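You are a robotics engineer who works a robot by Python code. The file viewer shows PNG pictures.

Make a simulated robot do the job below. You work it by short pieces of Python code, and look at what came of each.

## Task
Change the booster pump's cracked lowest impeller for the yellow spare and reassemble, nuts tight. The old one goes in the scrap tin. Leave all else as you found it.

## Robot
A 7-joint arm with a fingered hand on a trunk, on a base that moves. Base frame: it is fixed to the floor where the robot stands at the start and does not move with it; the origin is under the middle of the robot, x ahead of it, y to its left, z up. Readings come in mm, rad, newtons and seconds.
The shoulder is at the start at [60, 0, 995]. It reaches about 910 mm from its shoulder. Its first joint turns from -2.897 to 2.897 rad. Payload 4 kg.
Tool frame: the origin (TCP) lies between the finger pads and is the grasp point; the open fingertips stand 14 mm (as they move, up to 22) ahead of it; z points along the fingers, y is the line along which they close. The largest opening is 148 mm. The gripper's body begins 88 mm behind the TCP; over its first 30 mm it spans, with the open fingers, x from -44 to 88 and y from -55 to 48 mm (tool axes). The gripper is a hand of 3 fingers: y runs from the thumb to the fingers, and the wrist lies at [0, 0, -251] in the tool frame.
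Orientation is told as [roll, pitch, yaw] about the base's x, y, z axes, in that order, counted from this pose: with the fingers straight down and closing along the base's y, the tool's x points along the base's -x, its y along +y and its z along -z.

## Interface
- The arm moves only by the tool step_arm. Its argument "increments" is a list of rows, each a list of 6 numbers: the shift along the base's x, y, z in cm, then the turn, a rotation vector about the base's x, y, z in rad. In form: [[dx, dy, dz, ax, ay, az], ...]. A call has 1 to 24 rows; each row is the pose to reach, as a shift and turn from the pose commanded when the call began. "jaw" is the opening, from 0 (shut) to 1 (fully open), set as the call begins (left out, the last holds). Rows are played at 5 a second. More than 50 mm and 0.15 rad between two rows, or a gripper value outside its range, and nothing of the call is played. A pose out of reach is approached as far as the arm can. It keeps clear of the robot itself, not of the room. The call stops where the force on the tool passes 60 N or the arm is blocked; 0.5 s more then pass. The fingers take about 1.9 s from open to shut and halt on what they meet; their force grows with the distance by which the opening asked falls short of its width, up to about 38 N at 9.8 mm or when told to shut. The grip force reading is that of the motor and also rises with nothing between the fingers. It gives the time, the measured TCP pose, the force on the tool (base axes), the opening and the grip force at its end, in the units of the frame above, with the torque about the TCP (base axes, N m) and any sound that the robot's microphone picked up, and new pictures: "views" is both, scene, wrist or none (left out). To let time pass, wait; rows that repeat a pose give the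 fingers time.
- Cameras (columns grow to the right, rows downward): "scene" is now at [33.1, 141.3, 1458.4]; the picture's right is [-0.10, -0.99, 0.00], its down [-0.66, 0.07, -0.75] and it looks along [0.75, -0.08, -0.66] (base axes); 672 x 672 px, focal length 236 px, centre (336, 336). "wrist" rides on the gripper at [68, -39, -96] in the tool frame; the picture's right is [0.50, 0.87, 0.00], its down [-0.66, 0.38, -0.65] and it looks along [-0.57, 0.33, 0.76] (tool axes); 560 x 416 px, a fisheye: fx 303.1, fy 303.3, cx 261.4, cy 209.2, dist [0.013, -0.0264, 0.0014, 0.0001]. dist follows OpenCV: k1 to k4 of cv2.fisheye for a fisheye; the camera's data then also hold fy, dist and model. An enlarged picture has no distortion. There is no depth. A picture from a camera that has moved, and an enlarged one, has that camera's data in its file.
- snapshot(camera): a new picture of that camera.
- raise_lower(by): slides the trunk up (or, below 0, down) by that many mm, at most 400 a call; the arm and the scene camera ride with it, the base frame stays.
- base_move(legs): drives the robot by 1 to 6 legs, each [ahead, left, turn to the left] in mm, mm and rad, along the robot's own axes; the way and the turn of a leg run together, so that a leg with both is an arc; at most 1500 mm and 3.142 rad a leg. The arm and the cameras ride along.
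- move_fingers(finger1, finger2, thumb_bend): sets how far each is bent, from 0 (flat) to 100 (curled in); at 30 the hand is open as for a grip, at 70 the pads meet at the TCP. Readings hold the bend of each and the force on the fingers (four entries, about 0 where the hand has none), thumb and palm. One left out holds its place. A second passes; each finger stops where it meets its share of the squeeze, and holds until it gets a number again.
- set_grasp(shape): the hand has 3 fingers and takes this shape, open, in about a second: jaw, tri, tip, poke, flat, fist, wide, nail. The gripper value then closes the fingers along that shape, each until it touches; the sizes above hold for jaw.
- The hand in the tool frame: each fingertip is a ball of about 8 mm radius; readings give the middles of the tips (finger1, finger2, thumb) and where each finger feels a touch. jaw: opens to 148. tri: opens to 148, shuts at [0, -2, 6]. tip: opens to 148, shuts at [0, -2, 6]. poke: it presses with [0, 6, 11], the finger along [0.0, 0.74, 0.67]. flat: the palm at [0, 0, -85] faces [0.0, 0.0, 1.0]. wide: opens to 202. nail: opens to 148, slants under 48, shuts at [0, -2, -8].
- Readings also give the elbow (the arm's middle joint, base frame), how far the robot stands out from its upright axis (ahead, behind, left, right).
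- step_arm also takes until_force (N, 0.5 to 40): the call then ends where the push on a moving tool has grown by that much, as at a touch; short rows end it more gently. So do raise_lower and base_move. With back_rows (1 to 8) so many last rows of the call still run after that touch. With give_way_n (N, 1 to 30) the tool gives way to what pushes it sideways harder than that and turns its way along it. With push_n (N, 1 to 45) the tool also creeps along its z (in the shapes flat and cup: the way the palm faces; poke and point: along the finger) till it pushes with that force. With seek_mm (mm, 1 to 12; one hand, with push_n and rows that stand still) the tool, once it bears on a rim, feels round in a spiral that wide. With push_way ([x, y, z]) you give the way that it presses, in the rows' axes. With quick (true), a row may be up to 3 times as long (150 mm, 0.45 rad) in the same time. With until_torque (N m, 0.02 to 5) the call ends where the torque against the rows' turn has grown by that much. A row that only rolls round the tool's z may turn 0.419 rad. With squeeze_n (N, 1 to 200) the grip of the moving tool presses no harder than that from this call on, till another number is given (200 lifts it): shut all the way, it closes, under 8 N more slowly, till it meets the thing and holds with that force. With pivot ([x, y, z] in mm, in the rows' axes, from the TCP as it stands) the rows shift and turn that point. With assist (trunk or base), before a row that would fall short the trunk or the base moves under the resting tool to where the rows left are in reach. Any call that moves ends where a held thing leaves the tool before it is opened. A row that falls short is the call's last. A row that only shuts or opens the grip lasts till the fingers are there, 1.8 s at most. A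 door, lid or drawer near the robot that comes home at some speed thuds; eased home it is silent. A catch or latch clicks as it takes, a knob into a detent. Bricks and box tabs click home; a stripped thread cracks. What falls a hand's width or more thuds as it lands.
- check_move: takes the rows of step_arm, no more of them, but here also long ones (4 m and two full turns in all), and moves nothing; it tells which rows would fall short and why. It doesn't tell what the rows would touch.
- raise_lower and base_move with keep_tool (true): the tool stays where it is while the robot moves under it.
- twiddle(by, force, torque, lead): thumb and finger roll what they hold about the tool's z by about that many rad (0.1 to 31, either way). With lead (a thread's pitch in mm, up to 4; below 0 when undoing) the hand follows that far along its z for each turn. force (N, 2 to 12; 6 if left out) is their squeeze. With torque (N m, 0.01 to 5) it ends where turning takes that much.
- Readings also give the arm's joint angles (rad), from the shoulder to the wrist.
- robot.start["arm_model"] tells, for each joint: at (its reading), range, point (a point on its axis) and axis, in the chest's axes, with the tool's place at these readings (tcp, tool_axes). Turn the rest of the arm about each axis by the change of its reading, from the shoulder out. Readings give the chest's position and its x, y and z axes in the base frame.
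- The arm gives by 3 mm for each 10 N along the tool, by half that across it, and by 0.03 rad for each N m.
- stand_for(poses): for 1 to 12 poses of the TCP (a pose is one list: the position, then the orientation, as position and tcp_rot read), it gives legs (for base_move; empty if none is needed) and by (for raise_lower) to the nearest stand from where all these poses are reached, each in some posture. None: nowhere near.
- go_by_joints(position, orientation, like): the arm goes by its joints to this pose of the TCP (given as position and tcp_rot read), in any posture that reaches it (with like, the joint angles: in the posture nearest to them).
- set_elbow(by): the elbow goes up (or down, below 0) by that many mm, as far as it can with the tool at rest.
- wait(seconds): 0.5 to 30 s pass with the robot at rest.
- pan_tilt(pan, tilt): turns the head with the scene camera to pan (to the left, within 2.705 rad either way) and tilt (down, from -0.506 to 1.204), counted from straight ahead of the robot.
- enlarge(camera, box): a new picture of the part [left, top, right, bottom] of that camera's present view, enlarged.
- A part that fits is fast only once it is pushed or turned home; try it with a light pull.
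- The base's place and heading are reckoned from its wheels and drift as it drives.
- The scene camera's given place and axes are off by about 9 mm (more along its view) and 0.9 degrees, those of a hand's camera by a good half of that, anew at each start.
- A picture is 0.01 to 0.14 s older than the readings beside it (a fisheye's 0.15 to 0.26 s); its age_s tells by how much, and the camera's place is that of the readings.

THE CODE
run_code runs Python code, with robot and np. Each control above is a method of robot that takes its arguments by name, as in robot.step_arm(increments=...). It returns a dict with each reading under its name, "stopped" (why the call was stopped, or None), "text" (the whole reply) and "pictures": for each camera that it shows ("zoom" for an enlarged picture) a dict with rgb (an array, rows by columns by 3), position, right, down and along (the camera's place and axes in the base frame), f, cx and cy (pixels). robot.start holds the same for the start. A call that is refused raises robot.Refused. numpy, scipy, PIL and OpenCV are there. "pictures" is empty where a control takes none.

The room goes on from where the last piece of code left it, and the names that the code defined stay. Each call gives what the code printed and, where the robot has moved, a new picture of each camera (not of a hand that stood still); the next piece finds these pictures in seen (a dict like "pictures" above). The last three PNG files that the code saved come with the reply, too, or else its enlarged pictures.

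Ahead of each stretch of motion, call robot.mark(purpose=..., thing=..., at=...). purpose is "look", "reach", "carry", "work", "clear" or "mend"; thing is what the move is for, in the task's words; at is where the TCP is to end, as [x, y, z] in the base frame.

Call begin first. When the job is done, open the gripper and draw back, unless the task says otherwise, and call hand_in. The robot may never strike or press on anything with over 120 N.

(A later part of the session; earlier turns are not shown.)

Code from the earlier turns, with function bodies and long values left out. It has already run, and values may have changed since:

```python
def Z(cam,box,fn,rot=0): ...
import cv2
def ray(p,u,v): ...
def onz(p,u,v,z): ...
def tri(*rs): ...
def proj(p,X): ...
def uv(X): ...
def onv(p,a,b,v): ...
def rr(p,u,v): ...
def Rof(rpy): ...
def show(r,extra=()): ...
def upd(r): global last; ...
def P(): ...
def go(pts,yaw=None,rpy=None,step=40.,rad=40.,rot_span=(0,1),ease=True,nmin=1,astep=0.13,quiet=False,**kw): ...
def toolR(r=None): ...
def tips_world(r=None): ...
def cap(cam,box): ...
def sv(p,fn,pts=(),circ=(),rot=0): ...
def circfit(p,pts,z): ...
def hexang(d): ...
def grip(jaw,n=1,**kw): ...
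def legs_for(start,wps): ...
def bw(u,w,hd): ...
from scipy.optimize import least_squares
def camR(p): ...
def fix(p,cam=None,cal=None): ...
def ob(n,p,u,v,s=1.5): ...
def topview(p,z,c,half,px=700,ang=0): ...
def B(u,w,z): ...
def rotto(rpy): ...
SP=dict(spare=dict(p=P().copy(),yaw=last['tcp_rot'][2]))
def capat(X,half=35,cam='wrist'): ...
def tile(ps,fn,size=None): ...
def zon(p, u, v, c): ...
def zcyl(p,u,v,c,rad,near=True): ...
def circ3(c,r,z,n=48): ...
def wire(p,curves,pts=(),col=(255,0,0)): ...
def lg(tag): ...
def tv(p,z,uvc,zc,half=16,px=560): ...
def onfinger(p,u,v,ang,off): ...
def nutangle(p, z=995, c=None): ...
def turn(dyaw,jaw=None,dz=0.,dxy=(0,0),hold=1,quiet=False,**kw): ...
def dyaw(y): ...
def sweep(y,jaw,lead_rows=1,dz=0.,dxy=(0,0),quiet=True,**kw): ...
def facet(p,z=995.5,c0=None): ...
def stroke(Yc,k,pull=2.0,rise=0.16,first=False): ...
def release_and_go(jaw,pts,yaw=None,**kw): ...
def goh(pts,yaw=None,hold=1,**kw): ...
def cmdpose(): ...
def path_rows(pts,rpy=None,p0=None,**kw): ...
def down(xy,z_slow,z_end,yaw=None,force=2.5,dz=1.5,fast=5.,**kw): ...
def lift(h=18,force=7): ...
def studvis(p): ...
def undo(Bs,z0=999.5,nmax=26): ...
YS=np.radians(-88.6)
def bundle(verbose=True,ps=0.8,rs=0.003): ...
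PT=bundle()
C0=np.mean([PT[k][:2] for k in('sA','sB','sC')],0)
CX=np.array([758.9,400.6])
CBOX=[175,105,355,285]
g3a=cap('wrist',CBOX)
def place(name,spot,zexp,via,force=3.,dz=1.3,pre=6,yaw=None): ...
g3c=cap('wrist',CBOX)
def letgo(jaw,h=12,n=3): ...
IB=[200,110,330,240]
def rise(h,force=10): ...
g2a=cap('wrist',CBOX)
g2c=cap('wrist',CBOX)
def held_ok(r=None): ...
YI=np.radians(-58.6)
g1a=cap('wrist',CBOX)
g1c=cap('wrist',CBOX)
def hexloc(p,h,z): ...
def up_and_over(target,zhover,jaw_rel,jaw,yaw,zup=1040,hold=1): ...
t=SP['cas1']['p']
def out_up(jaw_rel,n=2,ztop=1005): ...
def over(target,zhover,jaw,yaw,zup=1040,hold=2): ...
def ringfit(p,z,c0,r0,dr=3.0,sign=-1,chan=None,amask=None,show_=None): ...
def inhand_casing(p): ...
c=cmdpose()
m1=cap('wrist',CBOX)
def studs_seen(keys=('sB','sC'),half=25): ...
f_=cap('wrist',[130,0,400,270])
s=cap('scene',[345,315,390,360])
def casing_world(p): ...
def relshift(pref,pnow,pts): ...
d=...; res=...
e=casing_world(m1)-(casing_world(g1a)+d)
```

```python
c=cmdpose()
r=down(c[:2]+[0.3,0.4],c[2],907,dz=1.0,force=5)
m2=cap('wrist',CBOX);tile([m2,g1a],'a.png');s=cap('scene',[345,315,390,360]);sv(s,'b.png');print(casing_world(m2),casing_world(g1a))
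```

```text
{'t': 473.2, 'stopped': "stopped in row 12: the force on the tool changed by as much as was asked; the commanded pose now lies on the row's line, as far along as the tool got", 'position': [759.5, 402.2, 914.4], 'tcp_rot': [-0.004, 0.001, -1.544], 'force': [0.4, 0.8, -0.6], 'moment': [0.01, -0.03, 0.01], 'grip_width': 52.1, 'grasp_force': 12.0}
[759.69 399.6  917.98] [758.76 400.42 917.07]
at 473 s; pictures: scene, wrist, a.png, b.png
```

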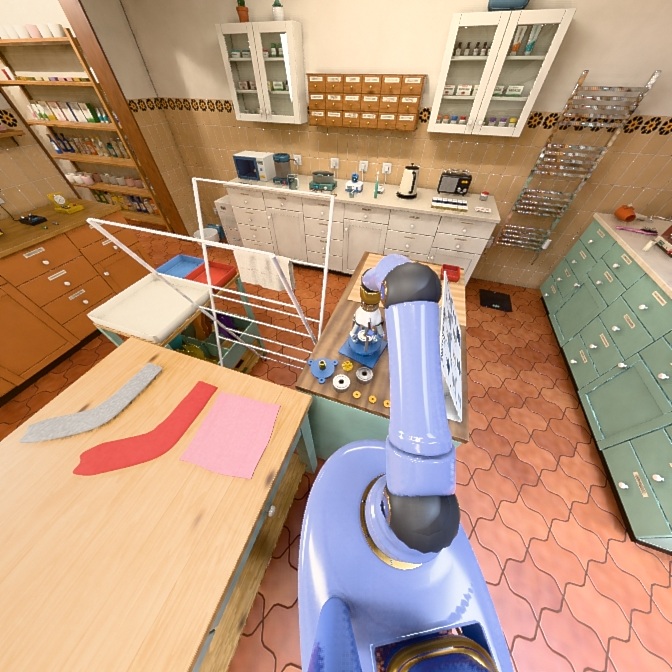

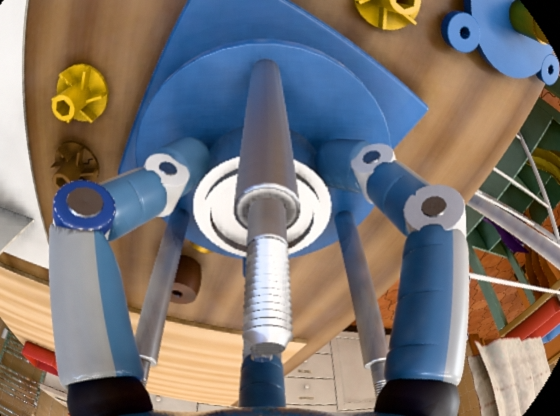

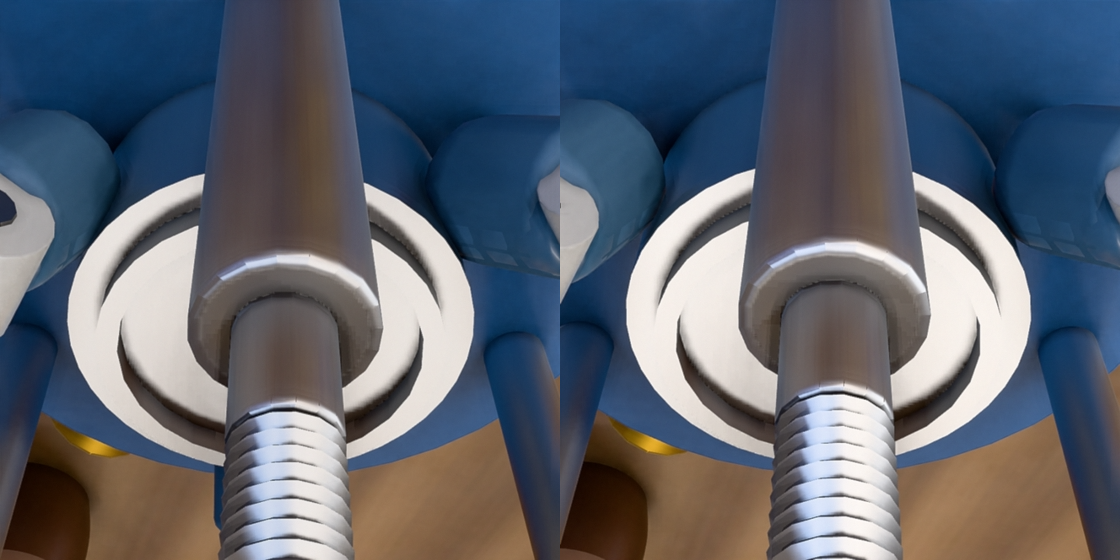

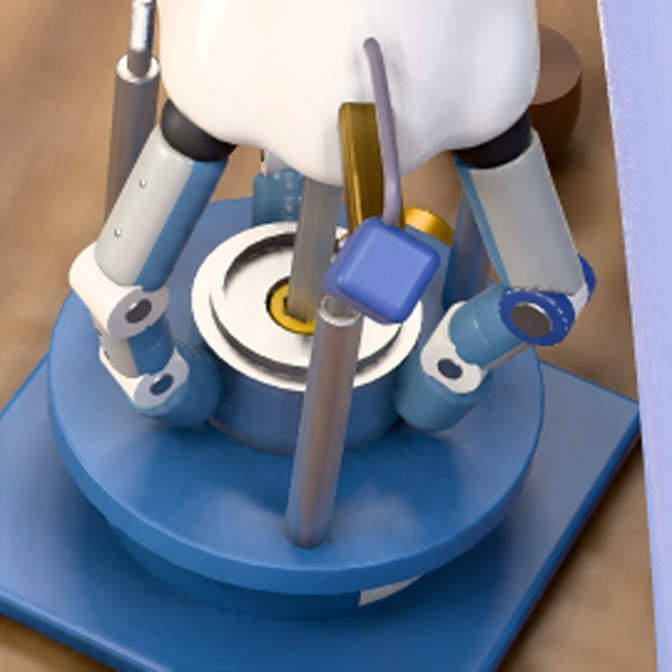

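```python
robot.mark(purpose='clear',thing='lowest stage casing',at=[CX[0],CX[1],1005])
chk=out_up(0.46,n=3)
t=SP['imp2']['p']
robot.mark(purpose='reach',thing='middle impeller',at=list(t))
over(t,886,0.22,YS)
hv=cap('wrist',[200,100,330,230]);tile([chk,hv],'a.png');s=cap('scene',[345,315,390,360]);sv(s,'b.png')
```

```text
{'t': 476.2, 'stopped': None, 'position': [758.5, 401.5, 1004.0], 'tcp_rot': [-0.004, 0.001, -1.544], 'force': [0.5, -0.7, 0.1], 'moment': [0.0, -0.01, -0.01], 'grip_width': 67.4, 'grasp_force': 0.0}
{'t': 478.6, 'stopped': None, 'position': [639.4, 366.2, 887.3], 'tcp_rot': [-0.004, 0.002, -1.544], 'force': [-0.5, -0.8, 0.1], 'moment': [-0.02, 0.01, 0.03], 'grip_width': 32.8, 'grasp_force': 0.1}
at 479 s; pictures: scene, wrist, a.png, b.png
```

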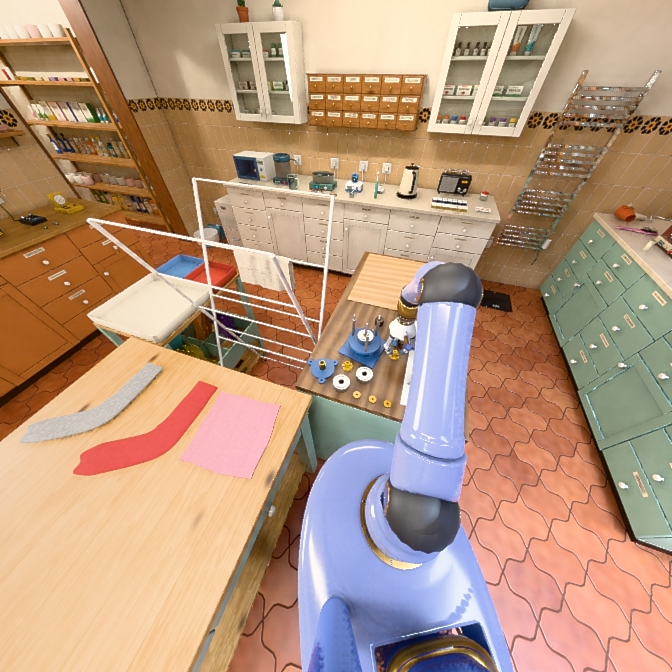

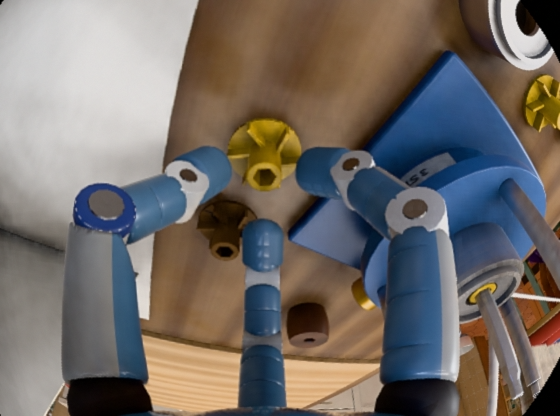

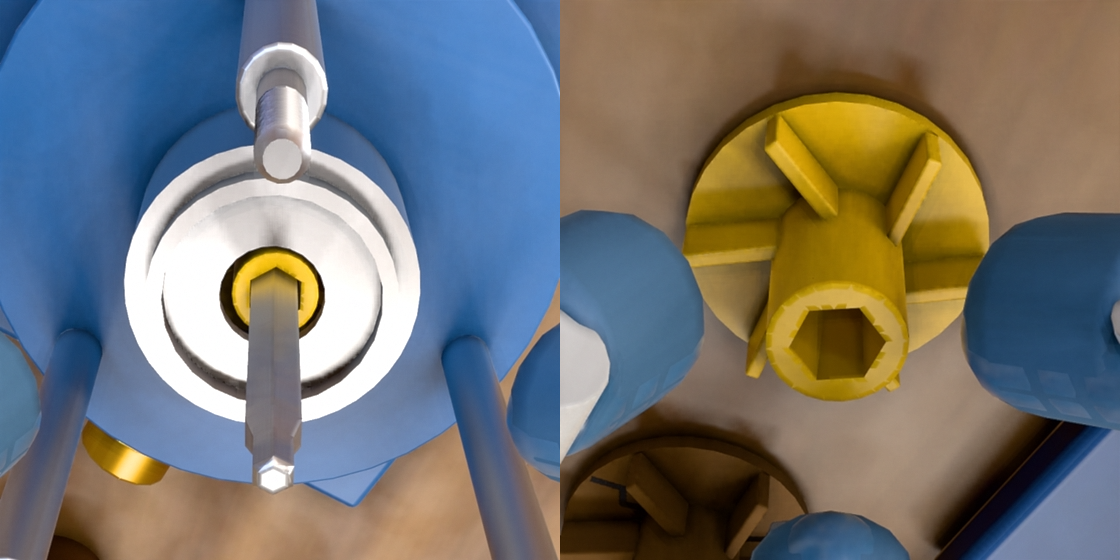

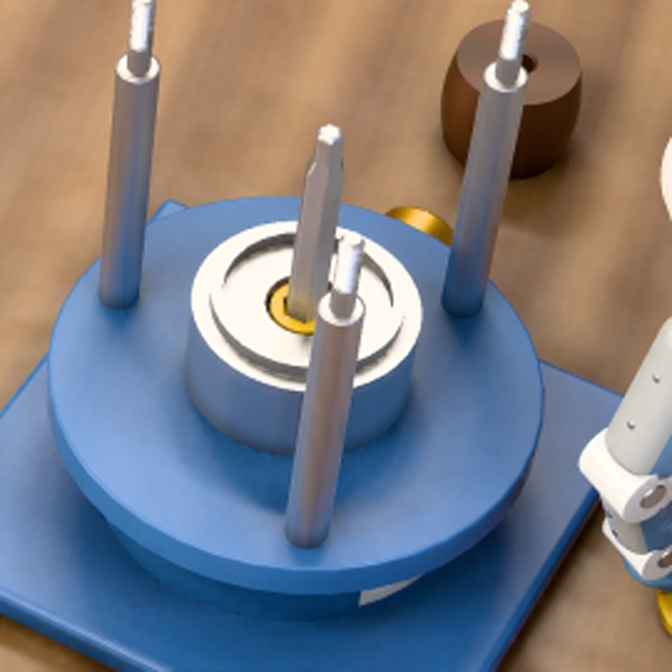

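```python
def flatyaw(an,near):  # hand yaw whose fingers face the flats
    y=an+0.0;return np.radians(y+60*round((np.degrees(near)-y)/60))
h_=[(251,310),(301,308),(326,342),(304,377),(257,380),(229,346)]
c,rr_,an=hexloc(hv,h_,866.6);print(c,rr_,an);yw=flatyaw(an,YS);print(np.degrees(yw))
r=goh([[c[0]-0.3,c[1],878],[c[0]-0.3,c[1],866.8]],yaw=yw,step=7,rad=4,hold=0)
r=grip(0,squeeze_n=9);print(r.get('touch'))
b_=cap('wrist',IB)
robot.mark(purpose='carry',thing='middle impeller',at=[CX[0],CX[1],944])
r=goh([[c[0],c[1],1045],[CX[0]-0.5,CX[1],1050],[CX[0]-0.5,CX[1]-0.3,1022]],yaw=YI,rad=30,step=32,hold=2,rot_span=(0.4,0.9))
c_=cap('wrist',IB);print(held_ok(),r['fingertips'])
sA_=capat(PT['sA'],20);sh=cap('wrist',[215,70,315,170])
tile([b_,c_,wire(sA_,[],[PT['sA']]),wire(sh,[circ3(CX,5.2,z) for z in (917.5,960)])],'a.png')
s=cap('scene',[347,297,387,337]);sv(s,'b.png')
```

```text
[640.84 367.6  866.6 ] 5.751276814937966 -24.828813030114418
-84.82881303011442
{'t': 480.0, 'stopped': None, 'position': [640.8, 367.3, 866.6], 'tcp_rot': [-0.002, 0.0, -1.485], 'force': [0.2, 0.8, 0.3], 'moment': [0.01, -0.03, -0.02], 'grip_width': 32.8, 'grasp_force': 0.1}
{'t': 481.4, 'stopped': None, 'position': [640.6, 367.4, 866.8], 'tcp_rot': [-0.002, 0.0, -1.485], 'force': [-0.1, 0.4, 0.2], 'moment': [0.02, 0.01, -0.02], 'grip_width': 12.9, 'grasp_force': 6.2, 'fingertips': [[11.7, 7.1, 5.1], [-11.0, 5.6, 6.0], [0.1, -14.0, 4.6]], 'finger forces': [5.6, 5.9, 0.1, 0.0, 5.6, 0.0]}
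[[5.7, 3.7, 4.5], [-6.4, 3.3, 6.4], [-0.2, -8.1, 4.9]]
{'t': 484.3, 'stopped': None, 'position': [758.4, 401.7, 1023.2], 'tcp_rot': [0.001, 0.003, -1.025], 'force': [0.4, -0.3, -0.2], 'moment': [-0.03, 0.01, 0.01], 'grip_width': 12.6, 'grasp_force': 9.0}
True [[11.7, 7.1, 5.1], [-11.0, 5.6, 6.0], [-0.6, -13.0, 4.8]]
at 484 s; pictures: scene, wrist, a.png, b.png
```

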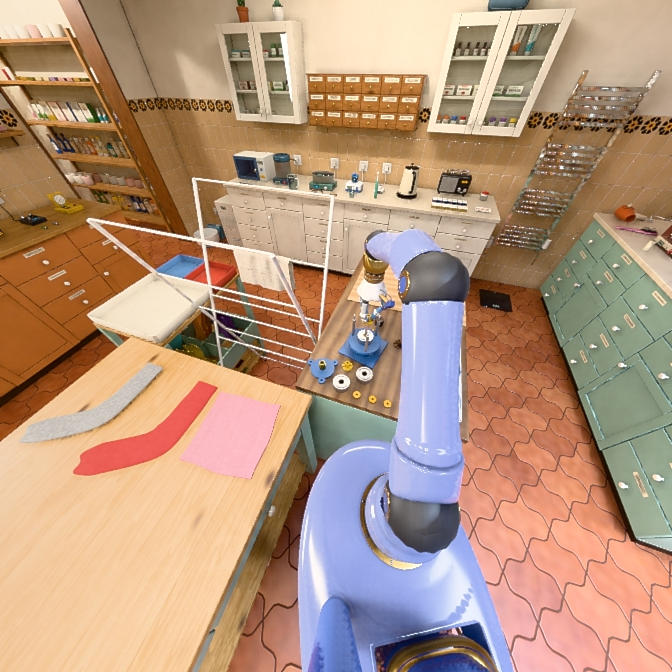

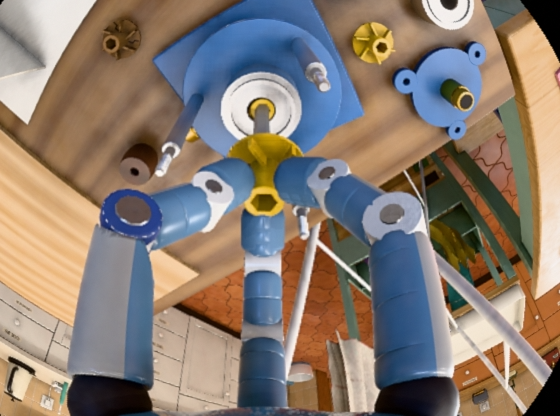

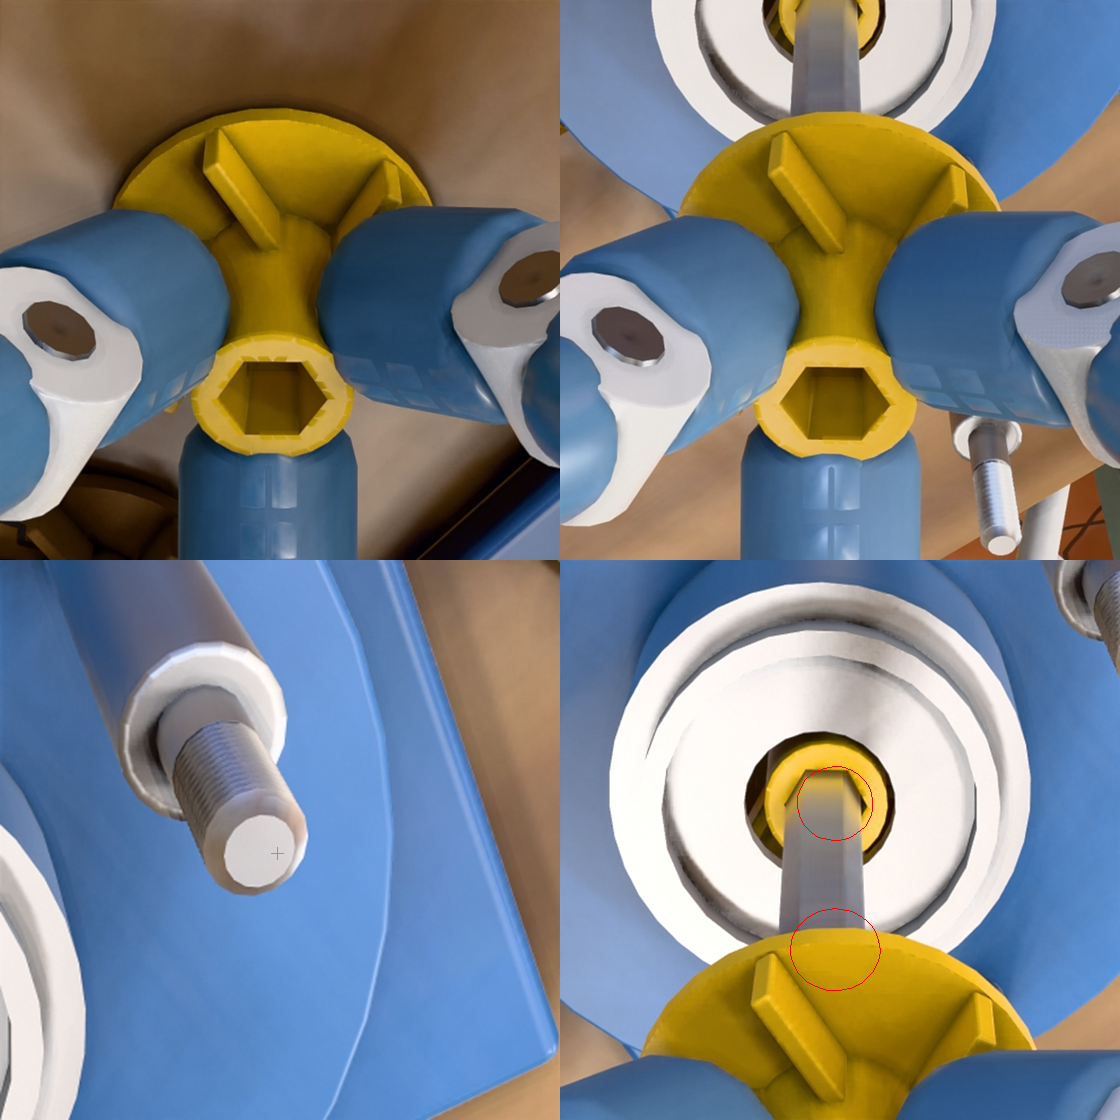

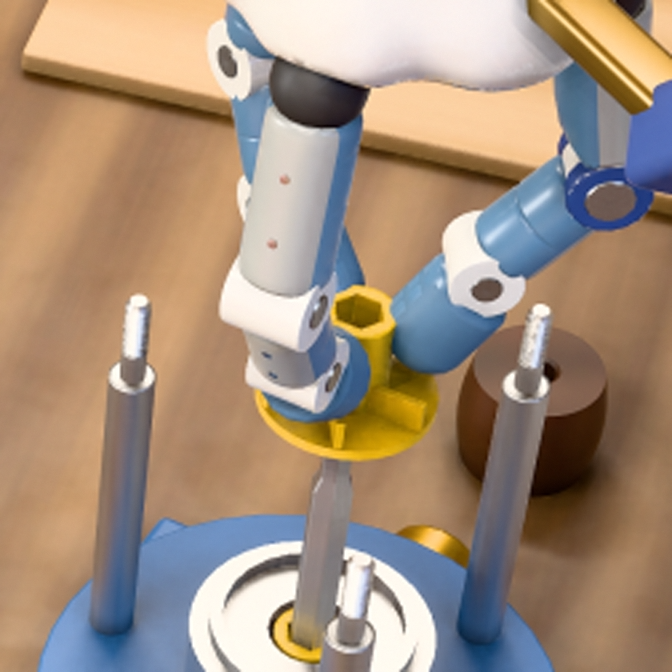

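```python
top,rr_,an=hexloc(c_,[(247,367),(303,367),(330,403),(302,439),(247,439),(219,403)],P()[2]-0.3);print(top,rr_,an)
print('hub below',circfit(fix(sh),[(205,238),(222,195),(268,180),(312,197),(328,240)],917.5),onz(fix(sA_),259,291,PT['sA'][2])-PT['sA'])
c=cmdpose();print(c,P());tgt=c[:2]+[1.5,-2.4]
r=down(tgt,1010,984,dz=1.8,fast=3,force=3.5);print(r['finger forces'])
q=cap('wrist',IB)
if not r['stopped']:
    r=down(tgt,950,938,dz=1.3,fast=5,force=5,squeeze_n=7);print(r['finger forces'])
q2=cap('wrist',IB);tile([q,q2],'a.png');s=cap('scene',[345,310,390,355]);sv(s,'b.png')
```

```text
[ 757.28  401.21 1022.9 ] 5.642645742246034 1.7229718114839172
hub below (array([757.89, 399.77]), np.float64(8.47278745582266), np.float64(0.20636312742306728)) [-0.59 -0.88  0.  ]
[ 758.24  400.61 1022.17] [ 758.4  401.7 1023.2]
{'t': 488.4, 'stopped': None, 'position': [760.0, 398.0, 984.8], 'tcp_rot': [0.001, 0.005, -1.025], 'force': [0.8, 0.9, -0.3], 'moment': [0.01, -0.02, 0.02], 'grip_width': 13.0, 'grasp_force': 9.3}
[7.8, 8.0, 0.1, 0.0, 7.9, 0.1]
{'t': 492.1, 'stopped': "stopped in row 16: the force on the tool changed by as much as was asked; the commanded pose now lies on the row's line, as far along as the tool got", 'position': [759.1, 399.1, 944.4], 'tcp_rot': [0.001, 0.003, -1.025], 'force': [-1.5, 0.9, 0.8], 'moment': [-0.01, 0.05, -0.03], 'grip_width': 13.0, 'grasp_force': 6.6}
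[6.2, 6.3, 0.1, 0.1, 6.1, 0.1]
at 492 s; pictures: scene, wrist, a.png, b.png
```

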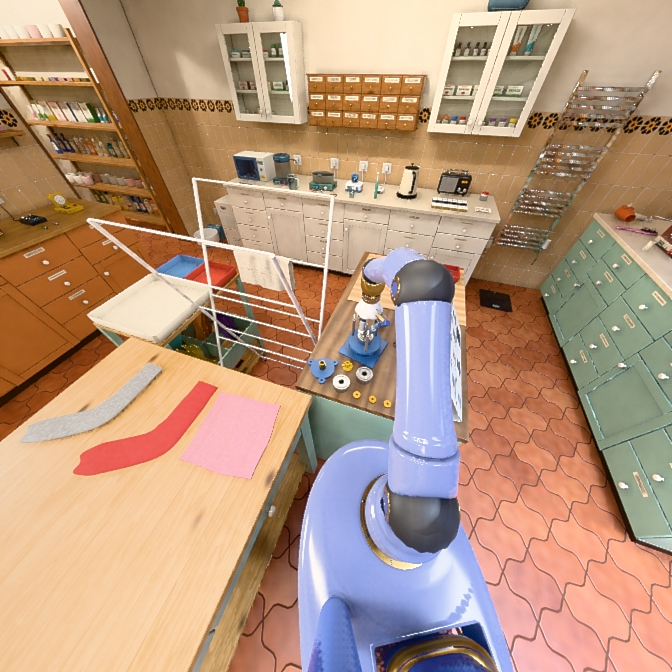

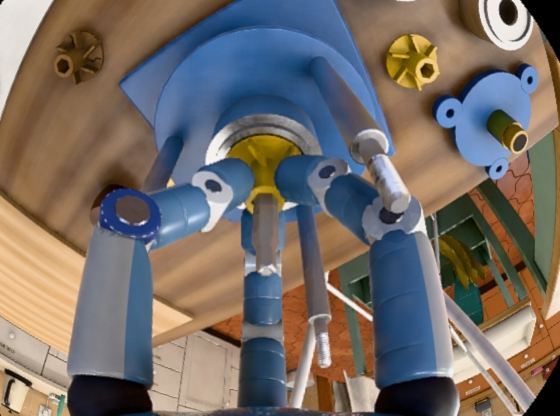

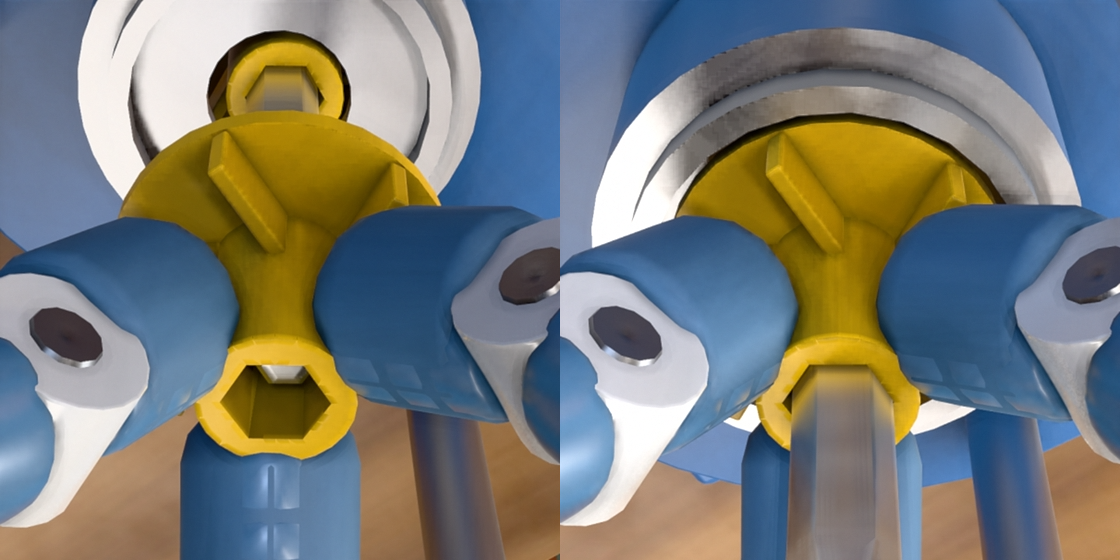

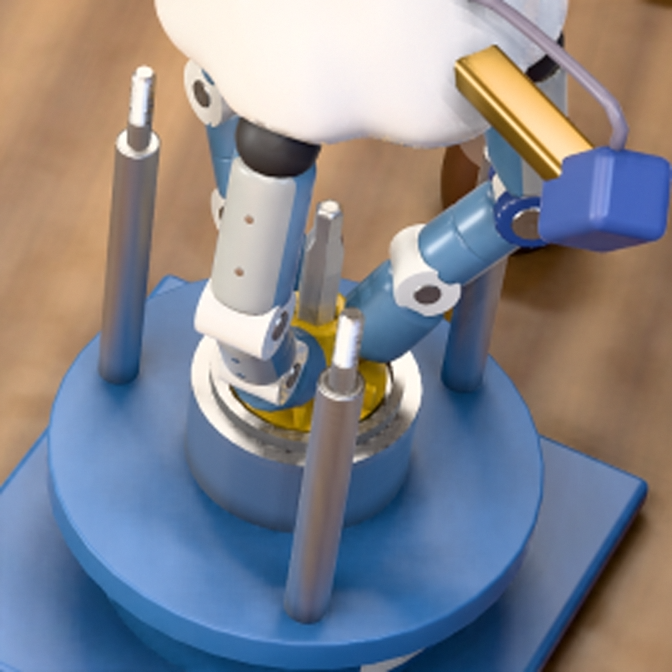

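```python
robot.mark(purpose='clear',thing='middle impeller',at=[CX[0],CX[1],1005])
chk=out_up(0.2)
t=SP['cas2']['p']
robot.mark(purpose='reach',thing='middle stage casing',at=list(t))
over(t,t[2]+28,0.46,YS,hold=1)
hv=cap('wrist',[150,50,380,280]);cam=fix(hv);cc,rr_,n=ringfit(hv,866,t,29.3,dr=4);print(cc,rr_,n,t)
assert np.linalg.norm(cc-t[:2]-[0.8,-2])<3.5
r=goh([[t[0],t[1],861.5]],step=14,hold=0)
r=grip(0,squeeze_n=12)
robot.mark(purpose='carry',thing='middle stage casing',at=[CX[0],CX[1],939])
r=goh([[t[0],t[1],1045],[CX[0],CX[1],1055],[758.6,401.3,1000],[758.6,401.3,947.5]],rad=30,step=32,hold=2)
m1=cap('wrist',CBOX);print(casing_world(m1),casing_world(g2a),held_ok());tile([chk,hv,m1,g2a],'a.png')
```

```text
{'t': 494.6, 'stopped': None, 'position': [759.3, 398.0, 1007.1], 'tcp_rot': [0.001, 0.002, -1.025], 'force': [-0.3, 0.3, 0.6], 'moment': [0.0, -0.03, 0.0], 'grip_width': 30.7, 'grasp_force': 0.1}
{'t': 497.2, 'stopped': None, 'position': [693.0, 520.6, 886.9], 'tcp_rot': [-0.004, 0.002, -1.541], 'force': [0.1, -0.1, -0.4], 'moment': [-0.03, 0.01, 0.02], 'grip_width': 68.8, 'grasp_force': 0.0}
[695.13 520.09] 29.089296932837403 124 [692.  519.9 859.7]
{'t': 498.0, 'stopped': None, 'position': [692.5, 519.0, 860.6], 'tcp_rot': [-0.006, 0.004, -1.541], 'force': [0.5, 0.2, 0.5], 'moment': [0.0, 0.02, 0.0], 'grip_width': 68.7, 'grasp_force': 0.0}
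{'t': 499.5, 'stopped': None, 'position': [692.5, 519.1, 860.7], 'tcp_rot': [-0.004, 0.002, -1.541], 'force': [1.3, -0.4, 0.1], 'moment': [0.01, 0.02, 0.02], 'grip_width': 52.6, 'grasp_force': 11.7, 'fingertips': [[31.0, 17.6, 5.9], [-30.1, 16.9, 6.1], [-0.3, -32.4, 5.7]], 'finger forces': [10.1, 9.9, 0.0, 0.2, 9.0, 0.0]}
{'t': 503.0, 'stopped': None, 'position': [759.2, 401.1, 946.3], 'tcp_rot': [-0.006, 0.002, -1.541], 'force': [0.5, -0.7, -2.4], 'moment': [0.0, 0.04, -0.02], 'grip_width': 52.2, 'grasp_force': 12.0}
[762.2  402.05 950.84] [759.02 398.95 942.94] True
at 503 s; pictures: scene, wrist, a.png
```

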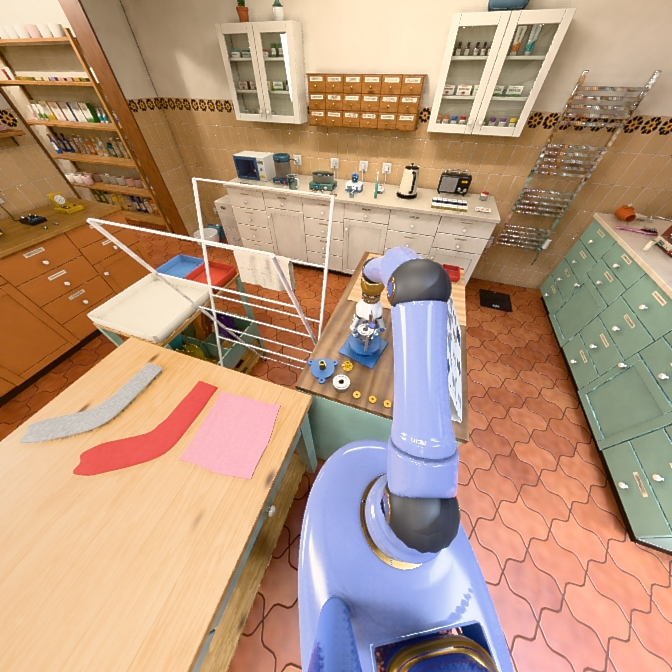

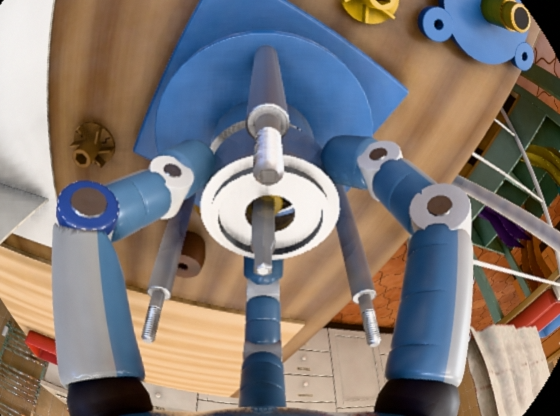

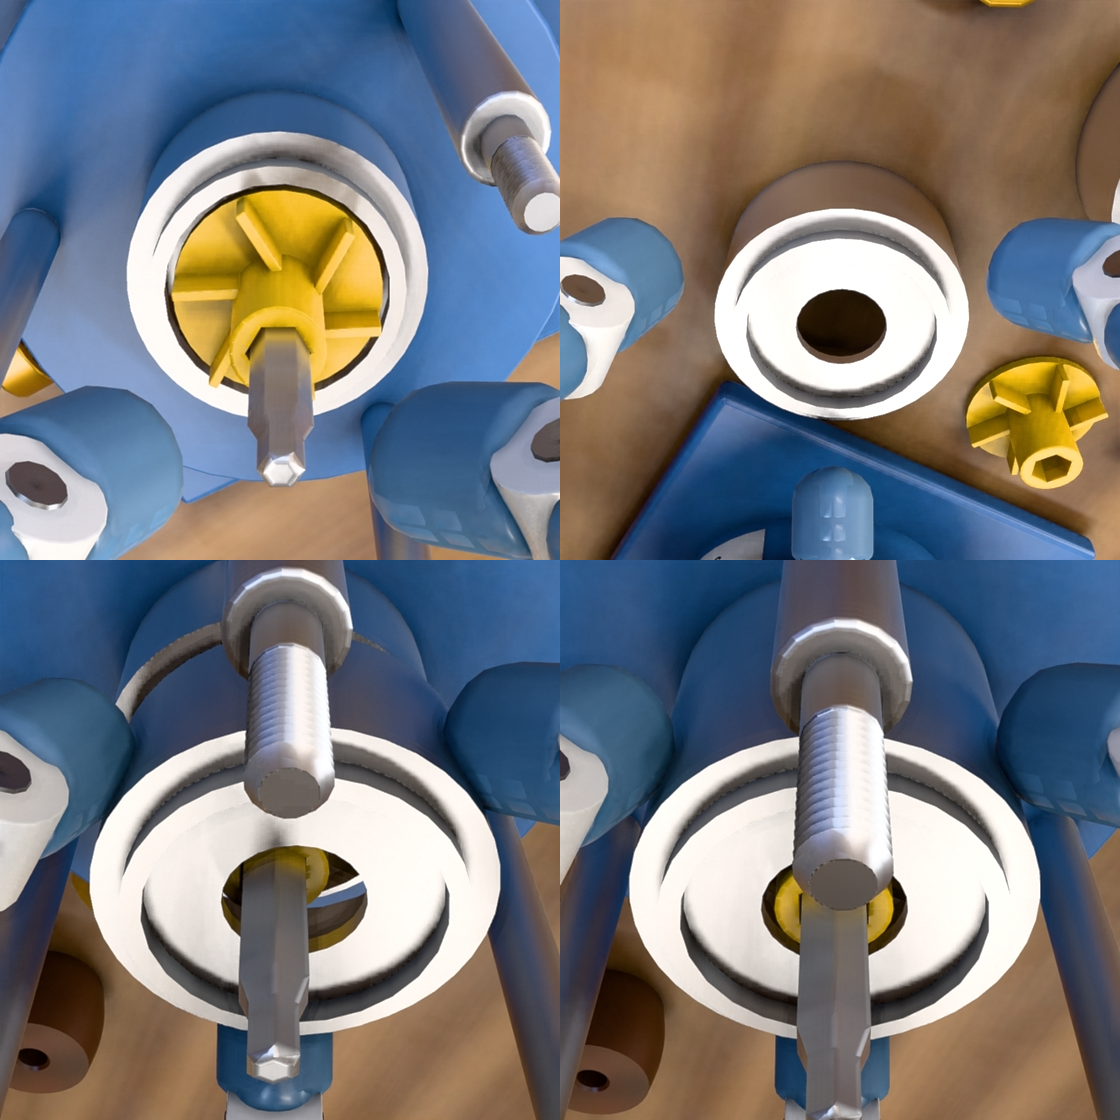

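```python
d,res=relshift(g2a,m1,[((282,323),(290,232),998.5),((281,59),(288,7),974),((33,518),(31,496),875)])
print(d,res);e=casing_world(m1)-(casing_world(g2a)+d);print('casing off',e)
print('tip',onz(fix(m1),273,508,980.3),'studA',onz(fix(m1),290,232,998.5)-PT['sA'])
s=cap('scene',[345,310,390,355]);sv(s,'b.png')
```

```text
[0.69 2.21 2.03] [-0.92  0.65  0.16 -0.98  3.96  0.56]
casing off [2.49 0.89 5.87]
tip [759.71 400.59 980.3 ] studA [ 0.85  1.05 -0.01]
at 503 s; pictures: b.png
```

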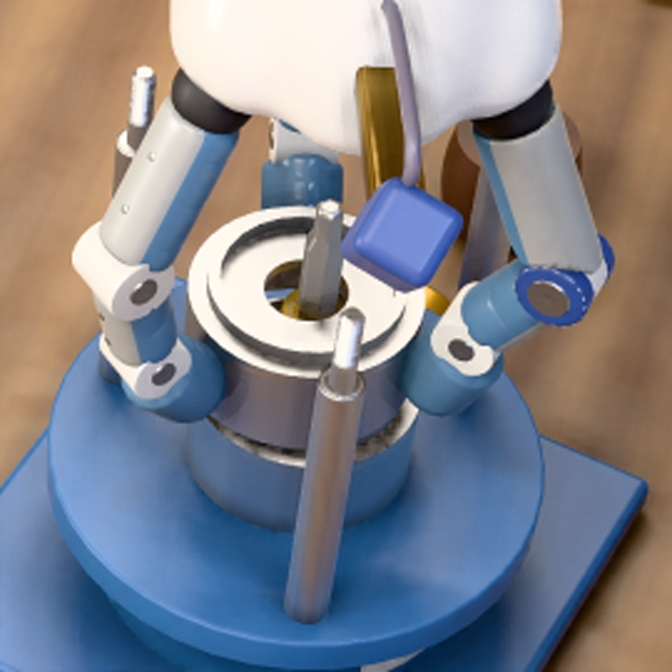

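```python
def seat(dxy,zend,force=5,dz=1.0):
    c=cmdpose();rows=[[dxy[0]*f/10,dxy[1]*f/10,-0.03*(i+1),0,0,0] for i,f in enumerate((0.5,1,1))]
    z=c[2]-0.9
    while z>zend: z-=dz;rows.append([dxy[0]/10,dxy[1]/10,(z-c[2])/10,0,0,0])
    r=upd(robot.step_arm(increments=[[float(x) for x in q] for q in rows],until_force=force));show(r);return r
r=seat((-2.6,-1.4),933)
m2=cap('wrist',CBOX);tile([m2,g2a],'a.png');s=cap('scene',[345,310,390,355]);sv(s,'b.png');print(casing_world(m2),casing_world(g2a))
```

```text
{'t': 506.5, 'stopped': "stopped in row 15: the force on the tool changed by as much as was asked; the commanded pose now lies on the row's line, as far along as the tool got", 'position': [754.7, 399.1, 939.7], 'tcp_rot': [-0.004, 0.004, -1.541], 'force': [0.0, 1.4, 0.1], 'moment': [0.04, -0.05, 0.02], 'grip_width': 52.3, 'grasp_force': 11.9}
[760.31 399.97 944.23] [759.02 398.95 942.94]
at 506 s; pictures: scene, wrist, a.png, b.png
```

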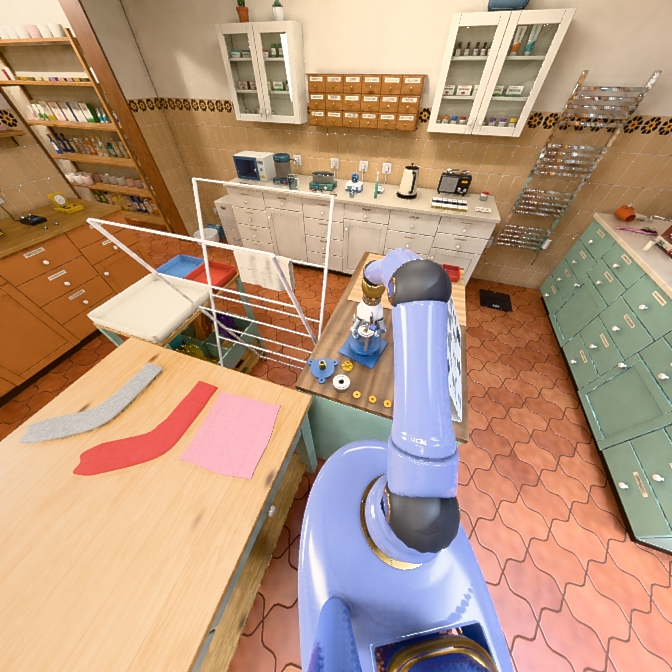

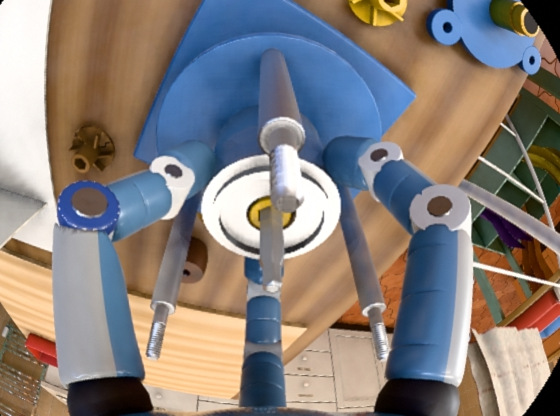

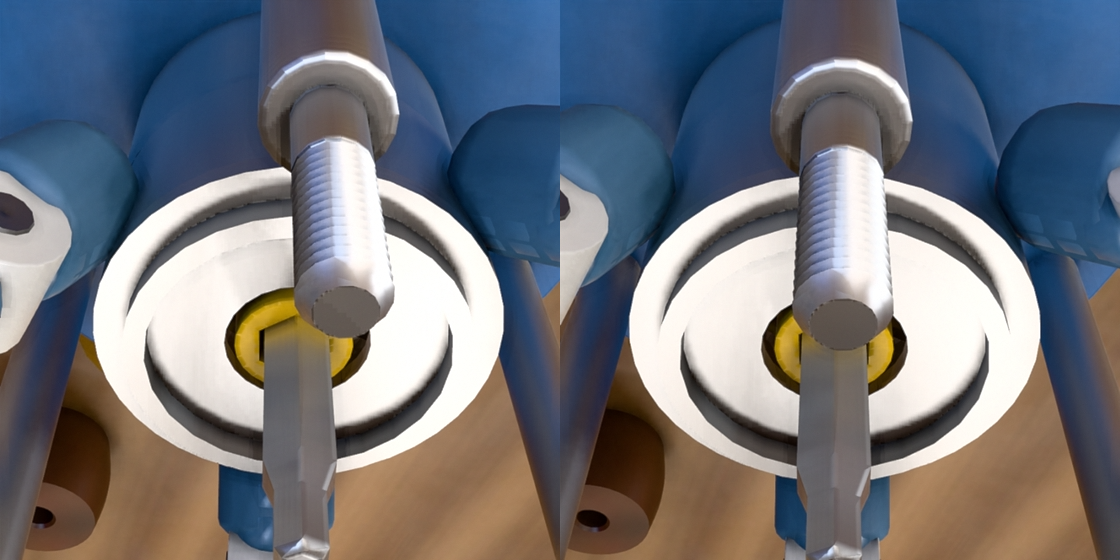

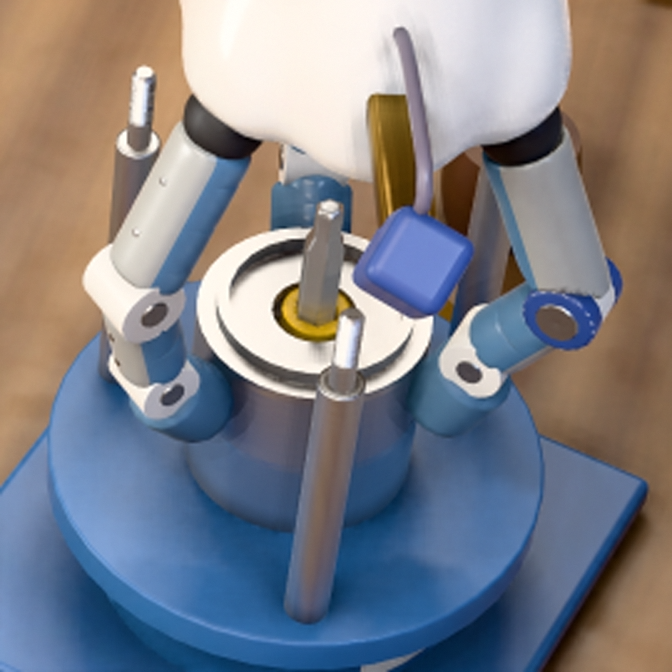

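```python
robot.mark(purpose='clear',thing='middle stage casing',at=[CX[0],CX[1],1005])
chk=out_up(0.5,n=3)
t=SP['imp3']['p']
robot.mark(purpose='reach',thing='top impeller',at=list(t))
over(t,885,0.22,YI,zup=1035)
hv=cap('wrist',[200,100,330,230]);tile([chk,hv],'a.png');s=cap('scene',[345,310,390,355]);sv(s,'b.png')
```

```text
{'t': 509.2, 'stopped': None, 'position': [756.8, 400.5, 1006.3], 'tcp_rot': [-0.004, 0.002, -1.541], 'force': [-0.2, -0.4, -0.8], 'moment': [-0.02, -0.05, 0.04], 'grip_width': 73.9, 'grasp_force': 0.0}
{'t': 511.9, 'stopped': None, 'position': [768.8, 512.3, 884.9], 'tcp_rot': [-0.002, 0.001, -1.023], 'force': [-0.7, 0.6, 0.8], 'moment': [0.02, 0.01, -0.02], 'grip_width': 32.2, 'grasp_force': 0.0}
at 512 s; pictures: scene, wrist, a.png, b.png
```

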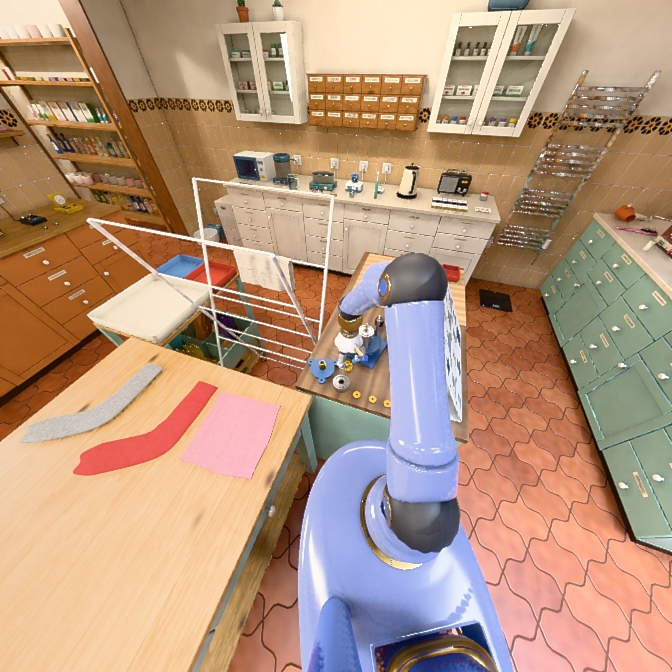

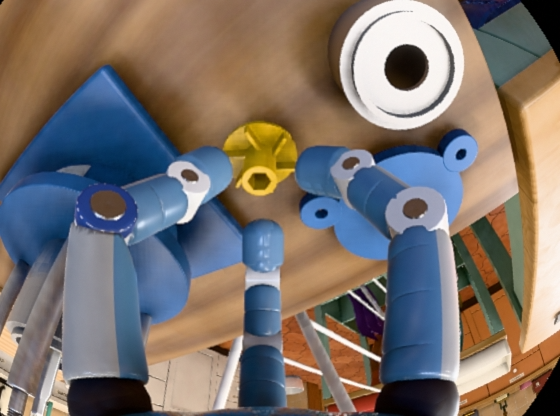

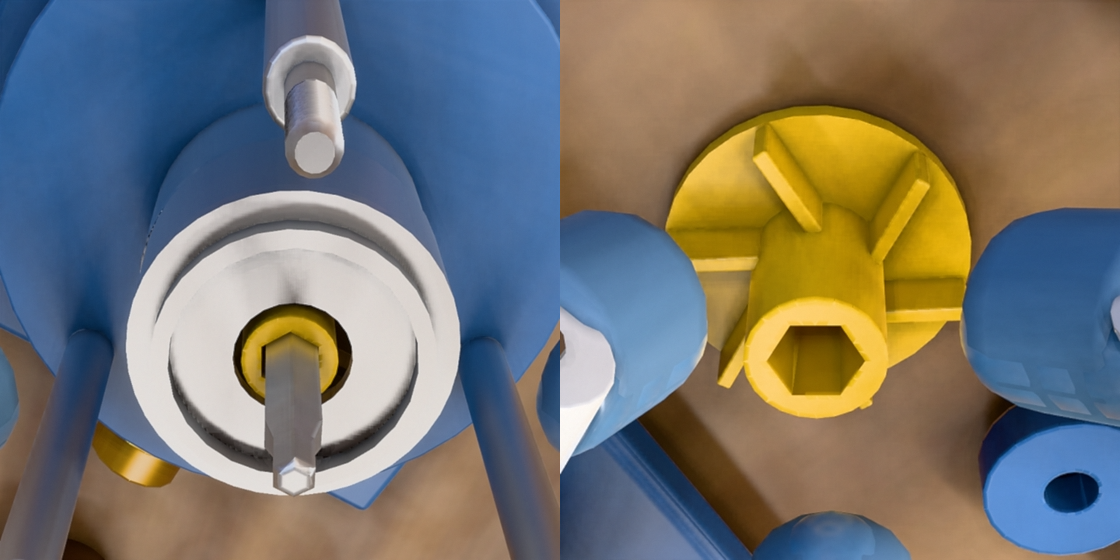

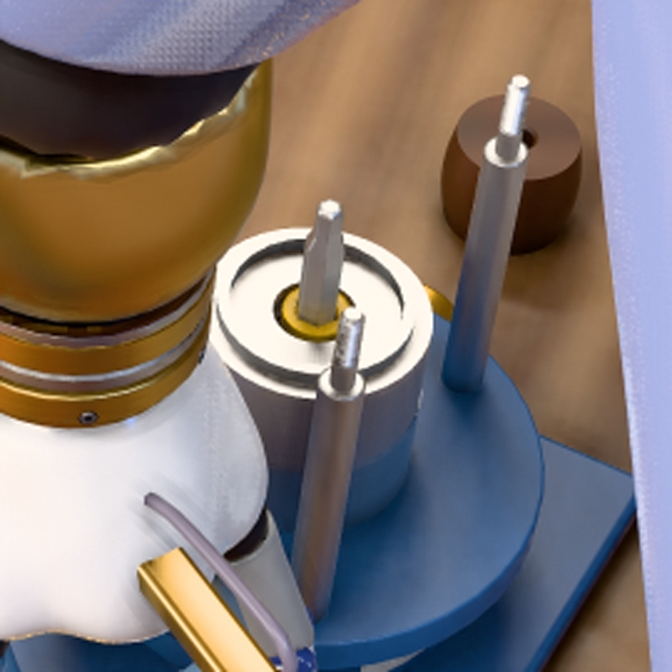

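```python
h_=[(231,326),(282,326),(305,361),(280,394),(231,394),(205,360)]
for z in (864,865.5): print(hexloc(hv,h_,z))
c,rr_,an=hexloc(hv,h_,865.3);yw=flatyaw(an,YI);print(np.degrees(yw))
r=goh([[c[0],c[1],877],[c[0],c[1],865.5]],yaw=yw,step=7,rad=4,hold=0)
r=grip(0,squeeze_n=9);print(r.get('touch'))
b_=cap('wrist',IB)
robot.mark(purpose='carry',thing='top impeller',at=[CX[0],CX[1],970])
r=goh([[c[0],c[1],1045],[759,400,1050],[759,399.7,1022]],yaw=YI,rad=30,step=32,hold=2,rot_span=(0.4,0.9))
c_=cap('wrist',IB);print(held_ok(),r['fingertips'])
sA_=capat(PT['sA'],20);sh=cap('wrist',[215,70,315,170])
tile([b_,c_,wire(sA_,[],[PT['sA']]),wire(sh,[circ3(CX,5.2,z) for z in (943.5,960)])],'a.png')
s=cap('scene',[347,297,387,337]);sv(s,'b.png')
```

```text
(array([770.26, 510.8 , 864.  ]), np.float64(5.853206435100524), np.float64(1.0284639154316826))
(array([769.31, 511.34, 865.5 ]), np.float64(5.779506763395365), np.float64(1.0284639154315869))
-58.971536084568356
{'t': 513.3, 'stopped': None, 'position': [769.6, 511.0, 866.3], 'tcp_rot': [-0.002, 0.005, -1.032], 'force': [0.2, -0.5, 0.3], 'moment': [0.03, -0.01, -0.03], 'grip_width': 32.2, 'grasp_force': 0.1}
{'t': 514.6, 'stopped': None, 'position': [769.5, 511.2, 866.6], 'tcp_rot': [0.0, 0.003, -1.032], 'force': [-0.3, -0.3, -0.1], 'moment': [-0.01, -0.04, 0.02], 'grip_width': 11.5, 'grasp_force': 6.1, 'fingertips': [[12.8, 8.0, 6.5], [-11.8, 6.8, 7.2], [-0.5, -11.8, 6.9]], 'finger forces': [4.9, 4.4, 0.0, 0.1, 4.4, 0.1]}
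[[7.7, 5.0, 6.5], [-7.7, 5.0, 7.8], [1.9, -6.1, 6.6]]
{'t': 517.5, 'stopped': None, 'position': [758.8, 400.2, 1020.0], 'tcp_rot': [0.0, -0.002, -1.026], 'force': [-1.0, 0.1, -0.3], 'moment': [0.01, -0.01, -0.03], 'grip_width': 11.5, 'grasp_force': 9.0}
True [[11.8, 6.4, 5.9], [-11.9, 7.6, 4.9], [-0.5, -11.8, 6.9]]
at 518 s; pictures: scene, wrist, a.png, b.png
```

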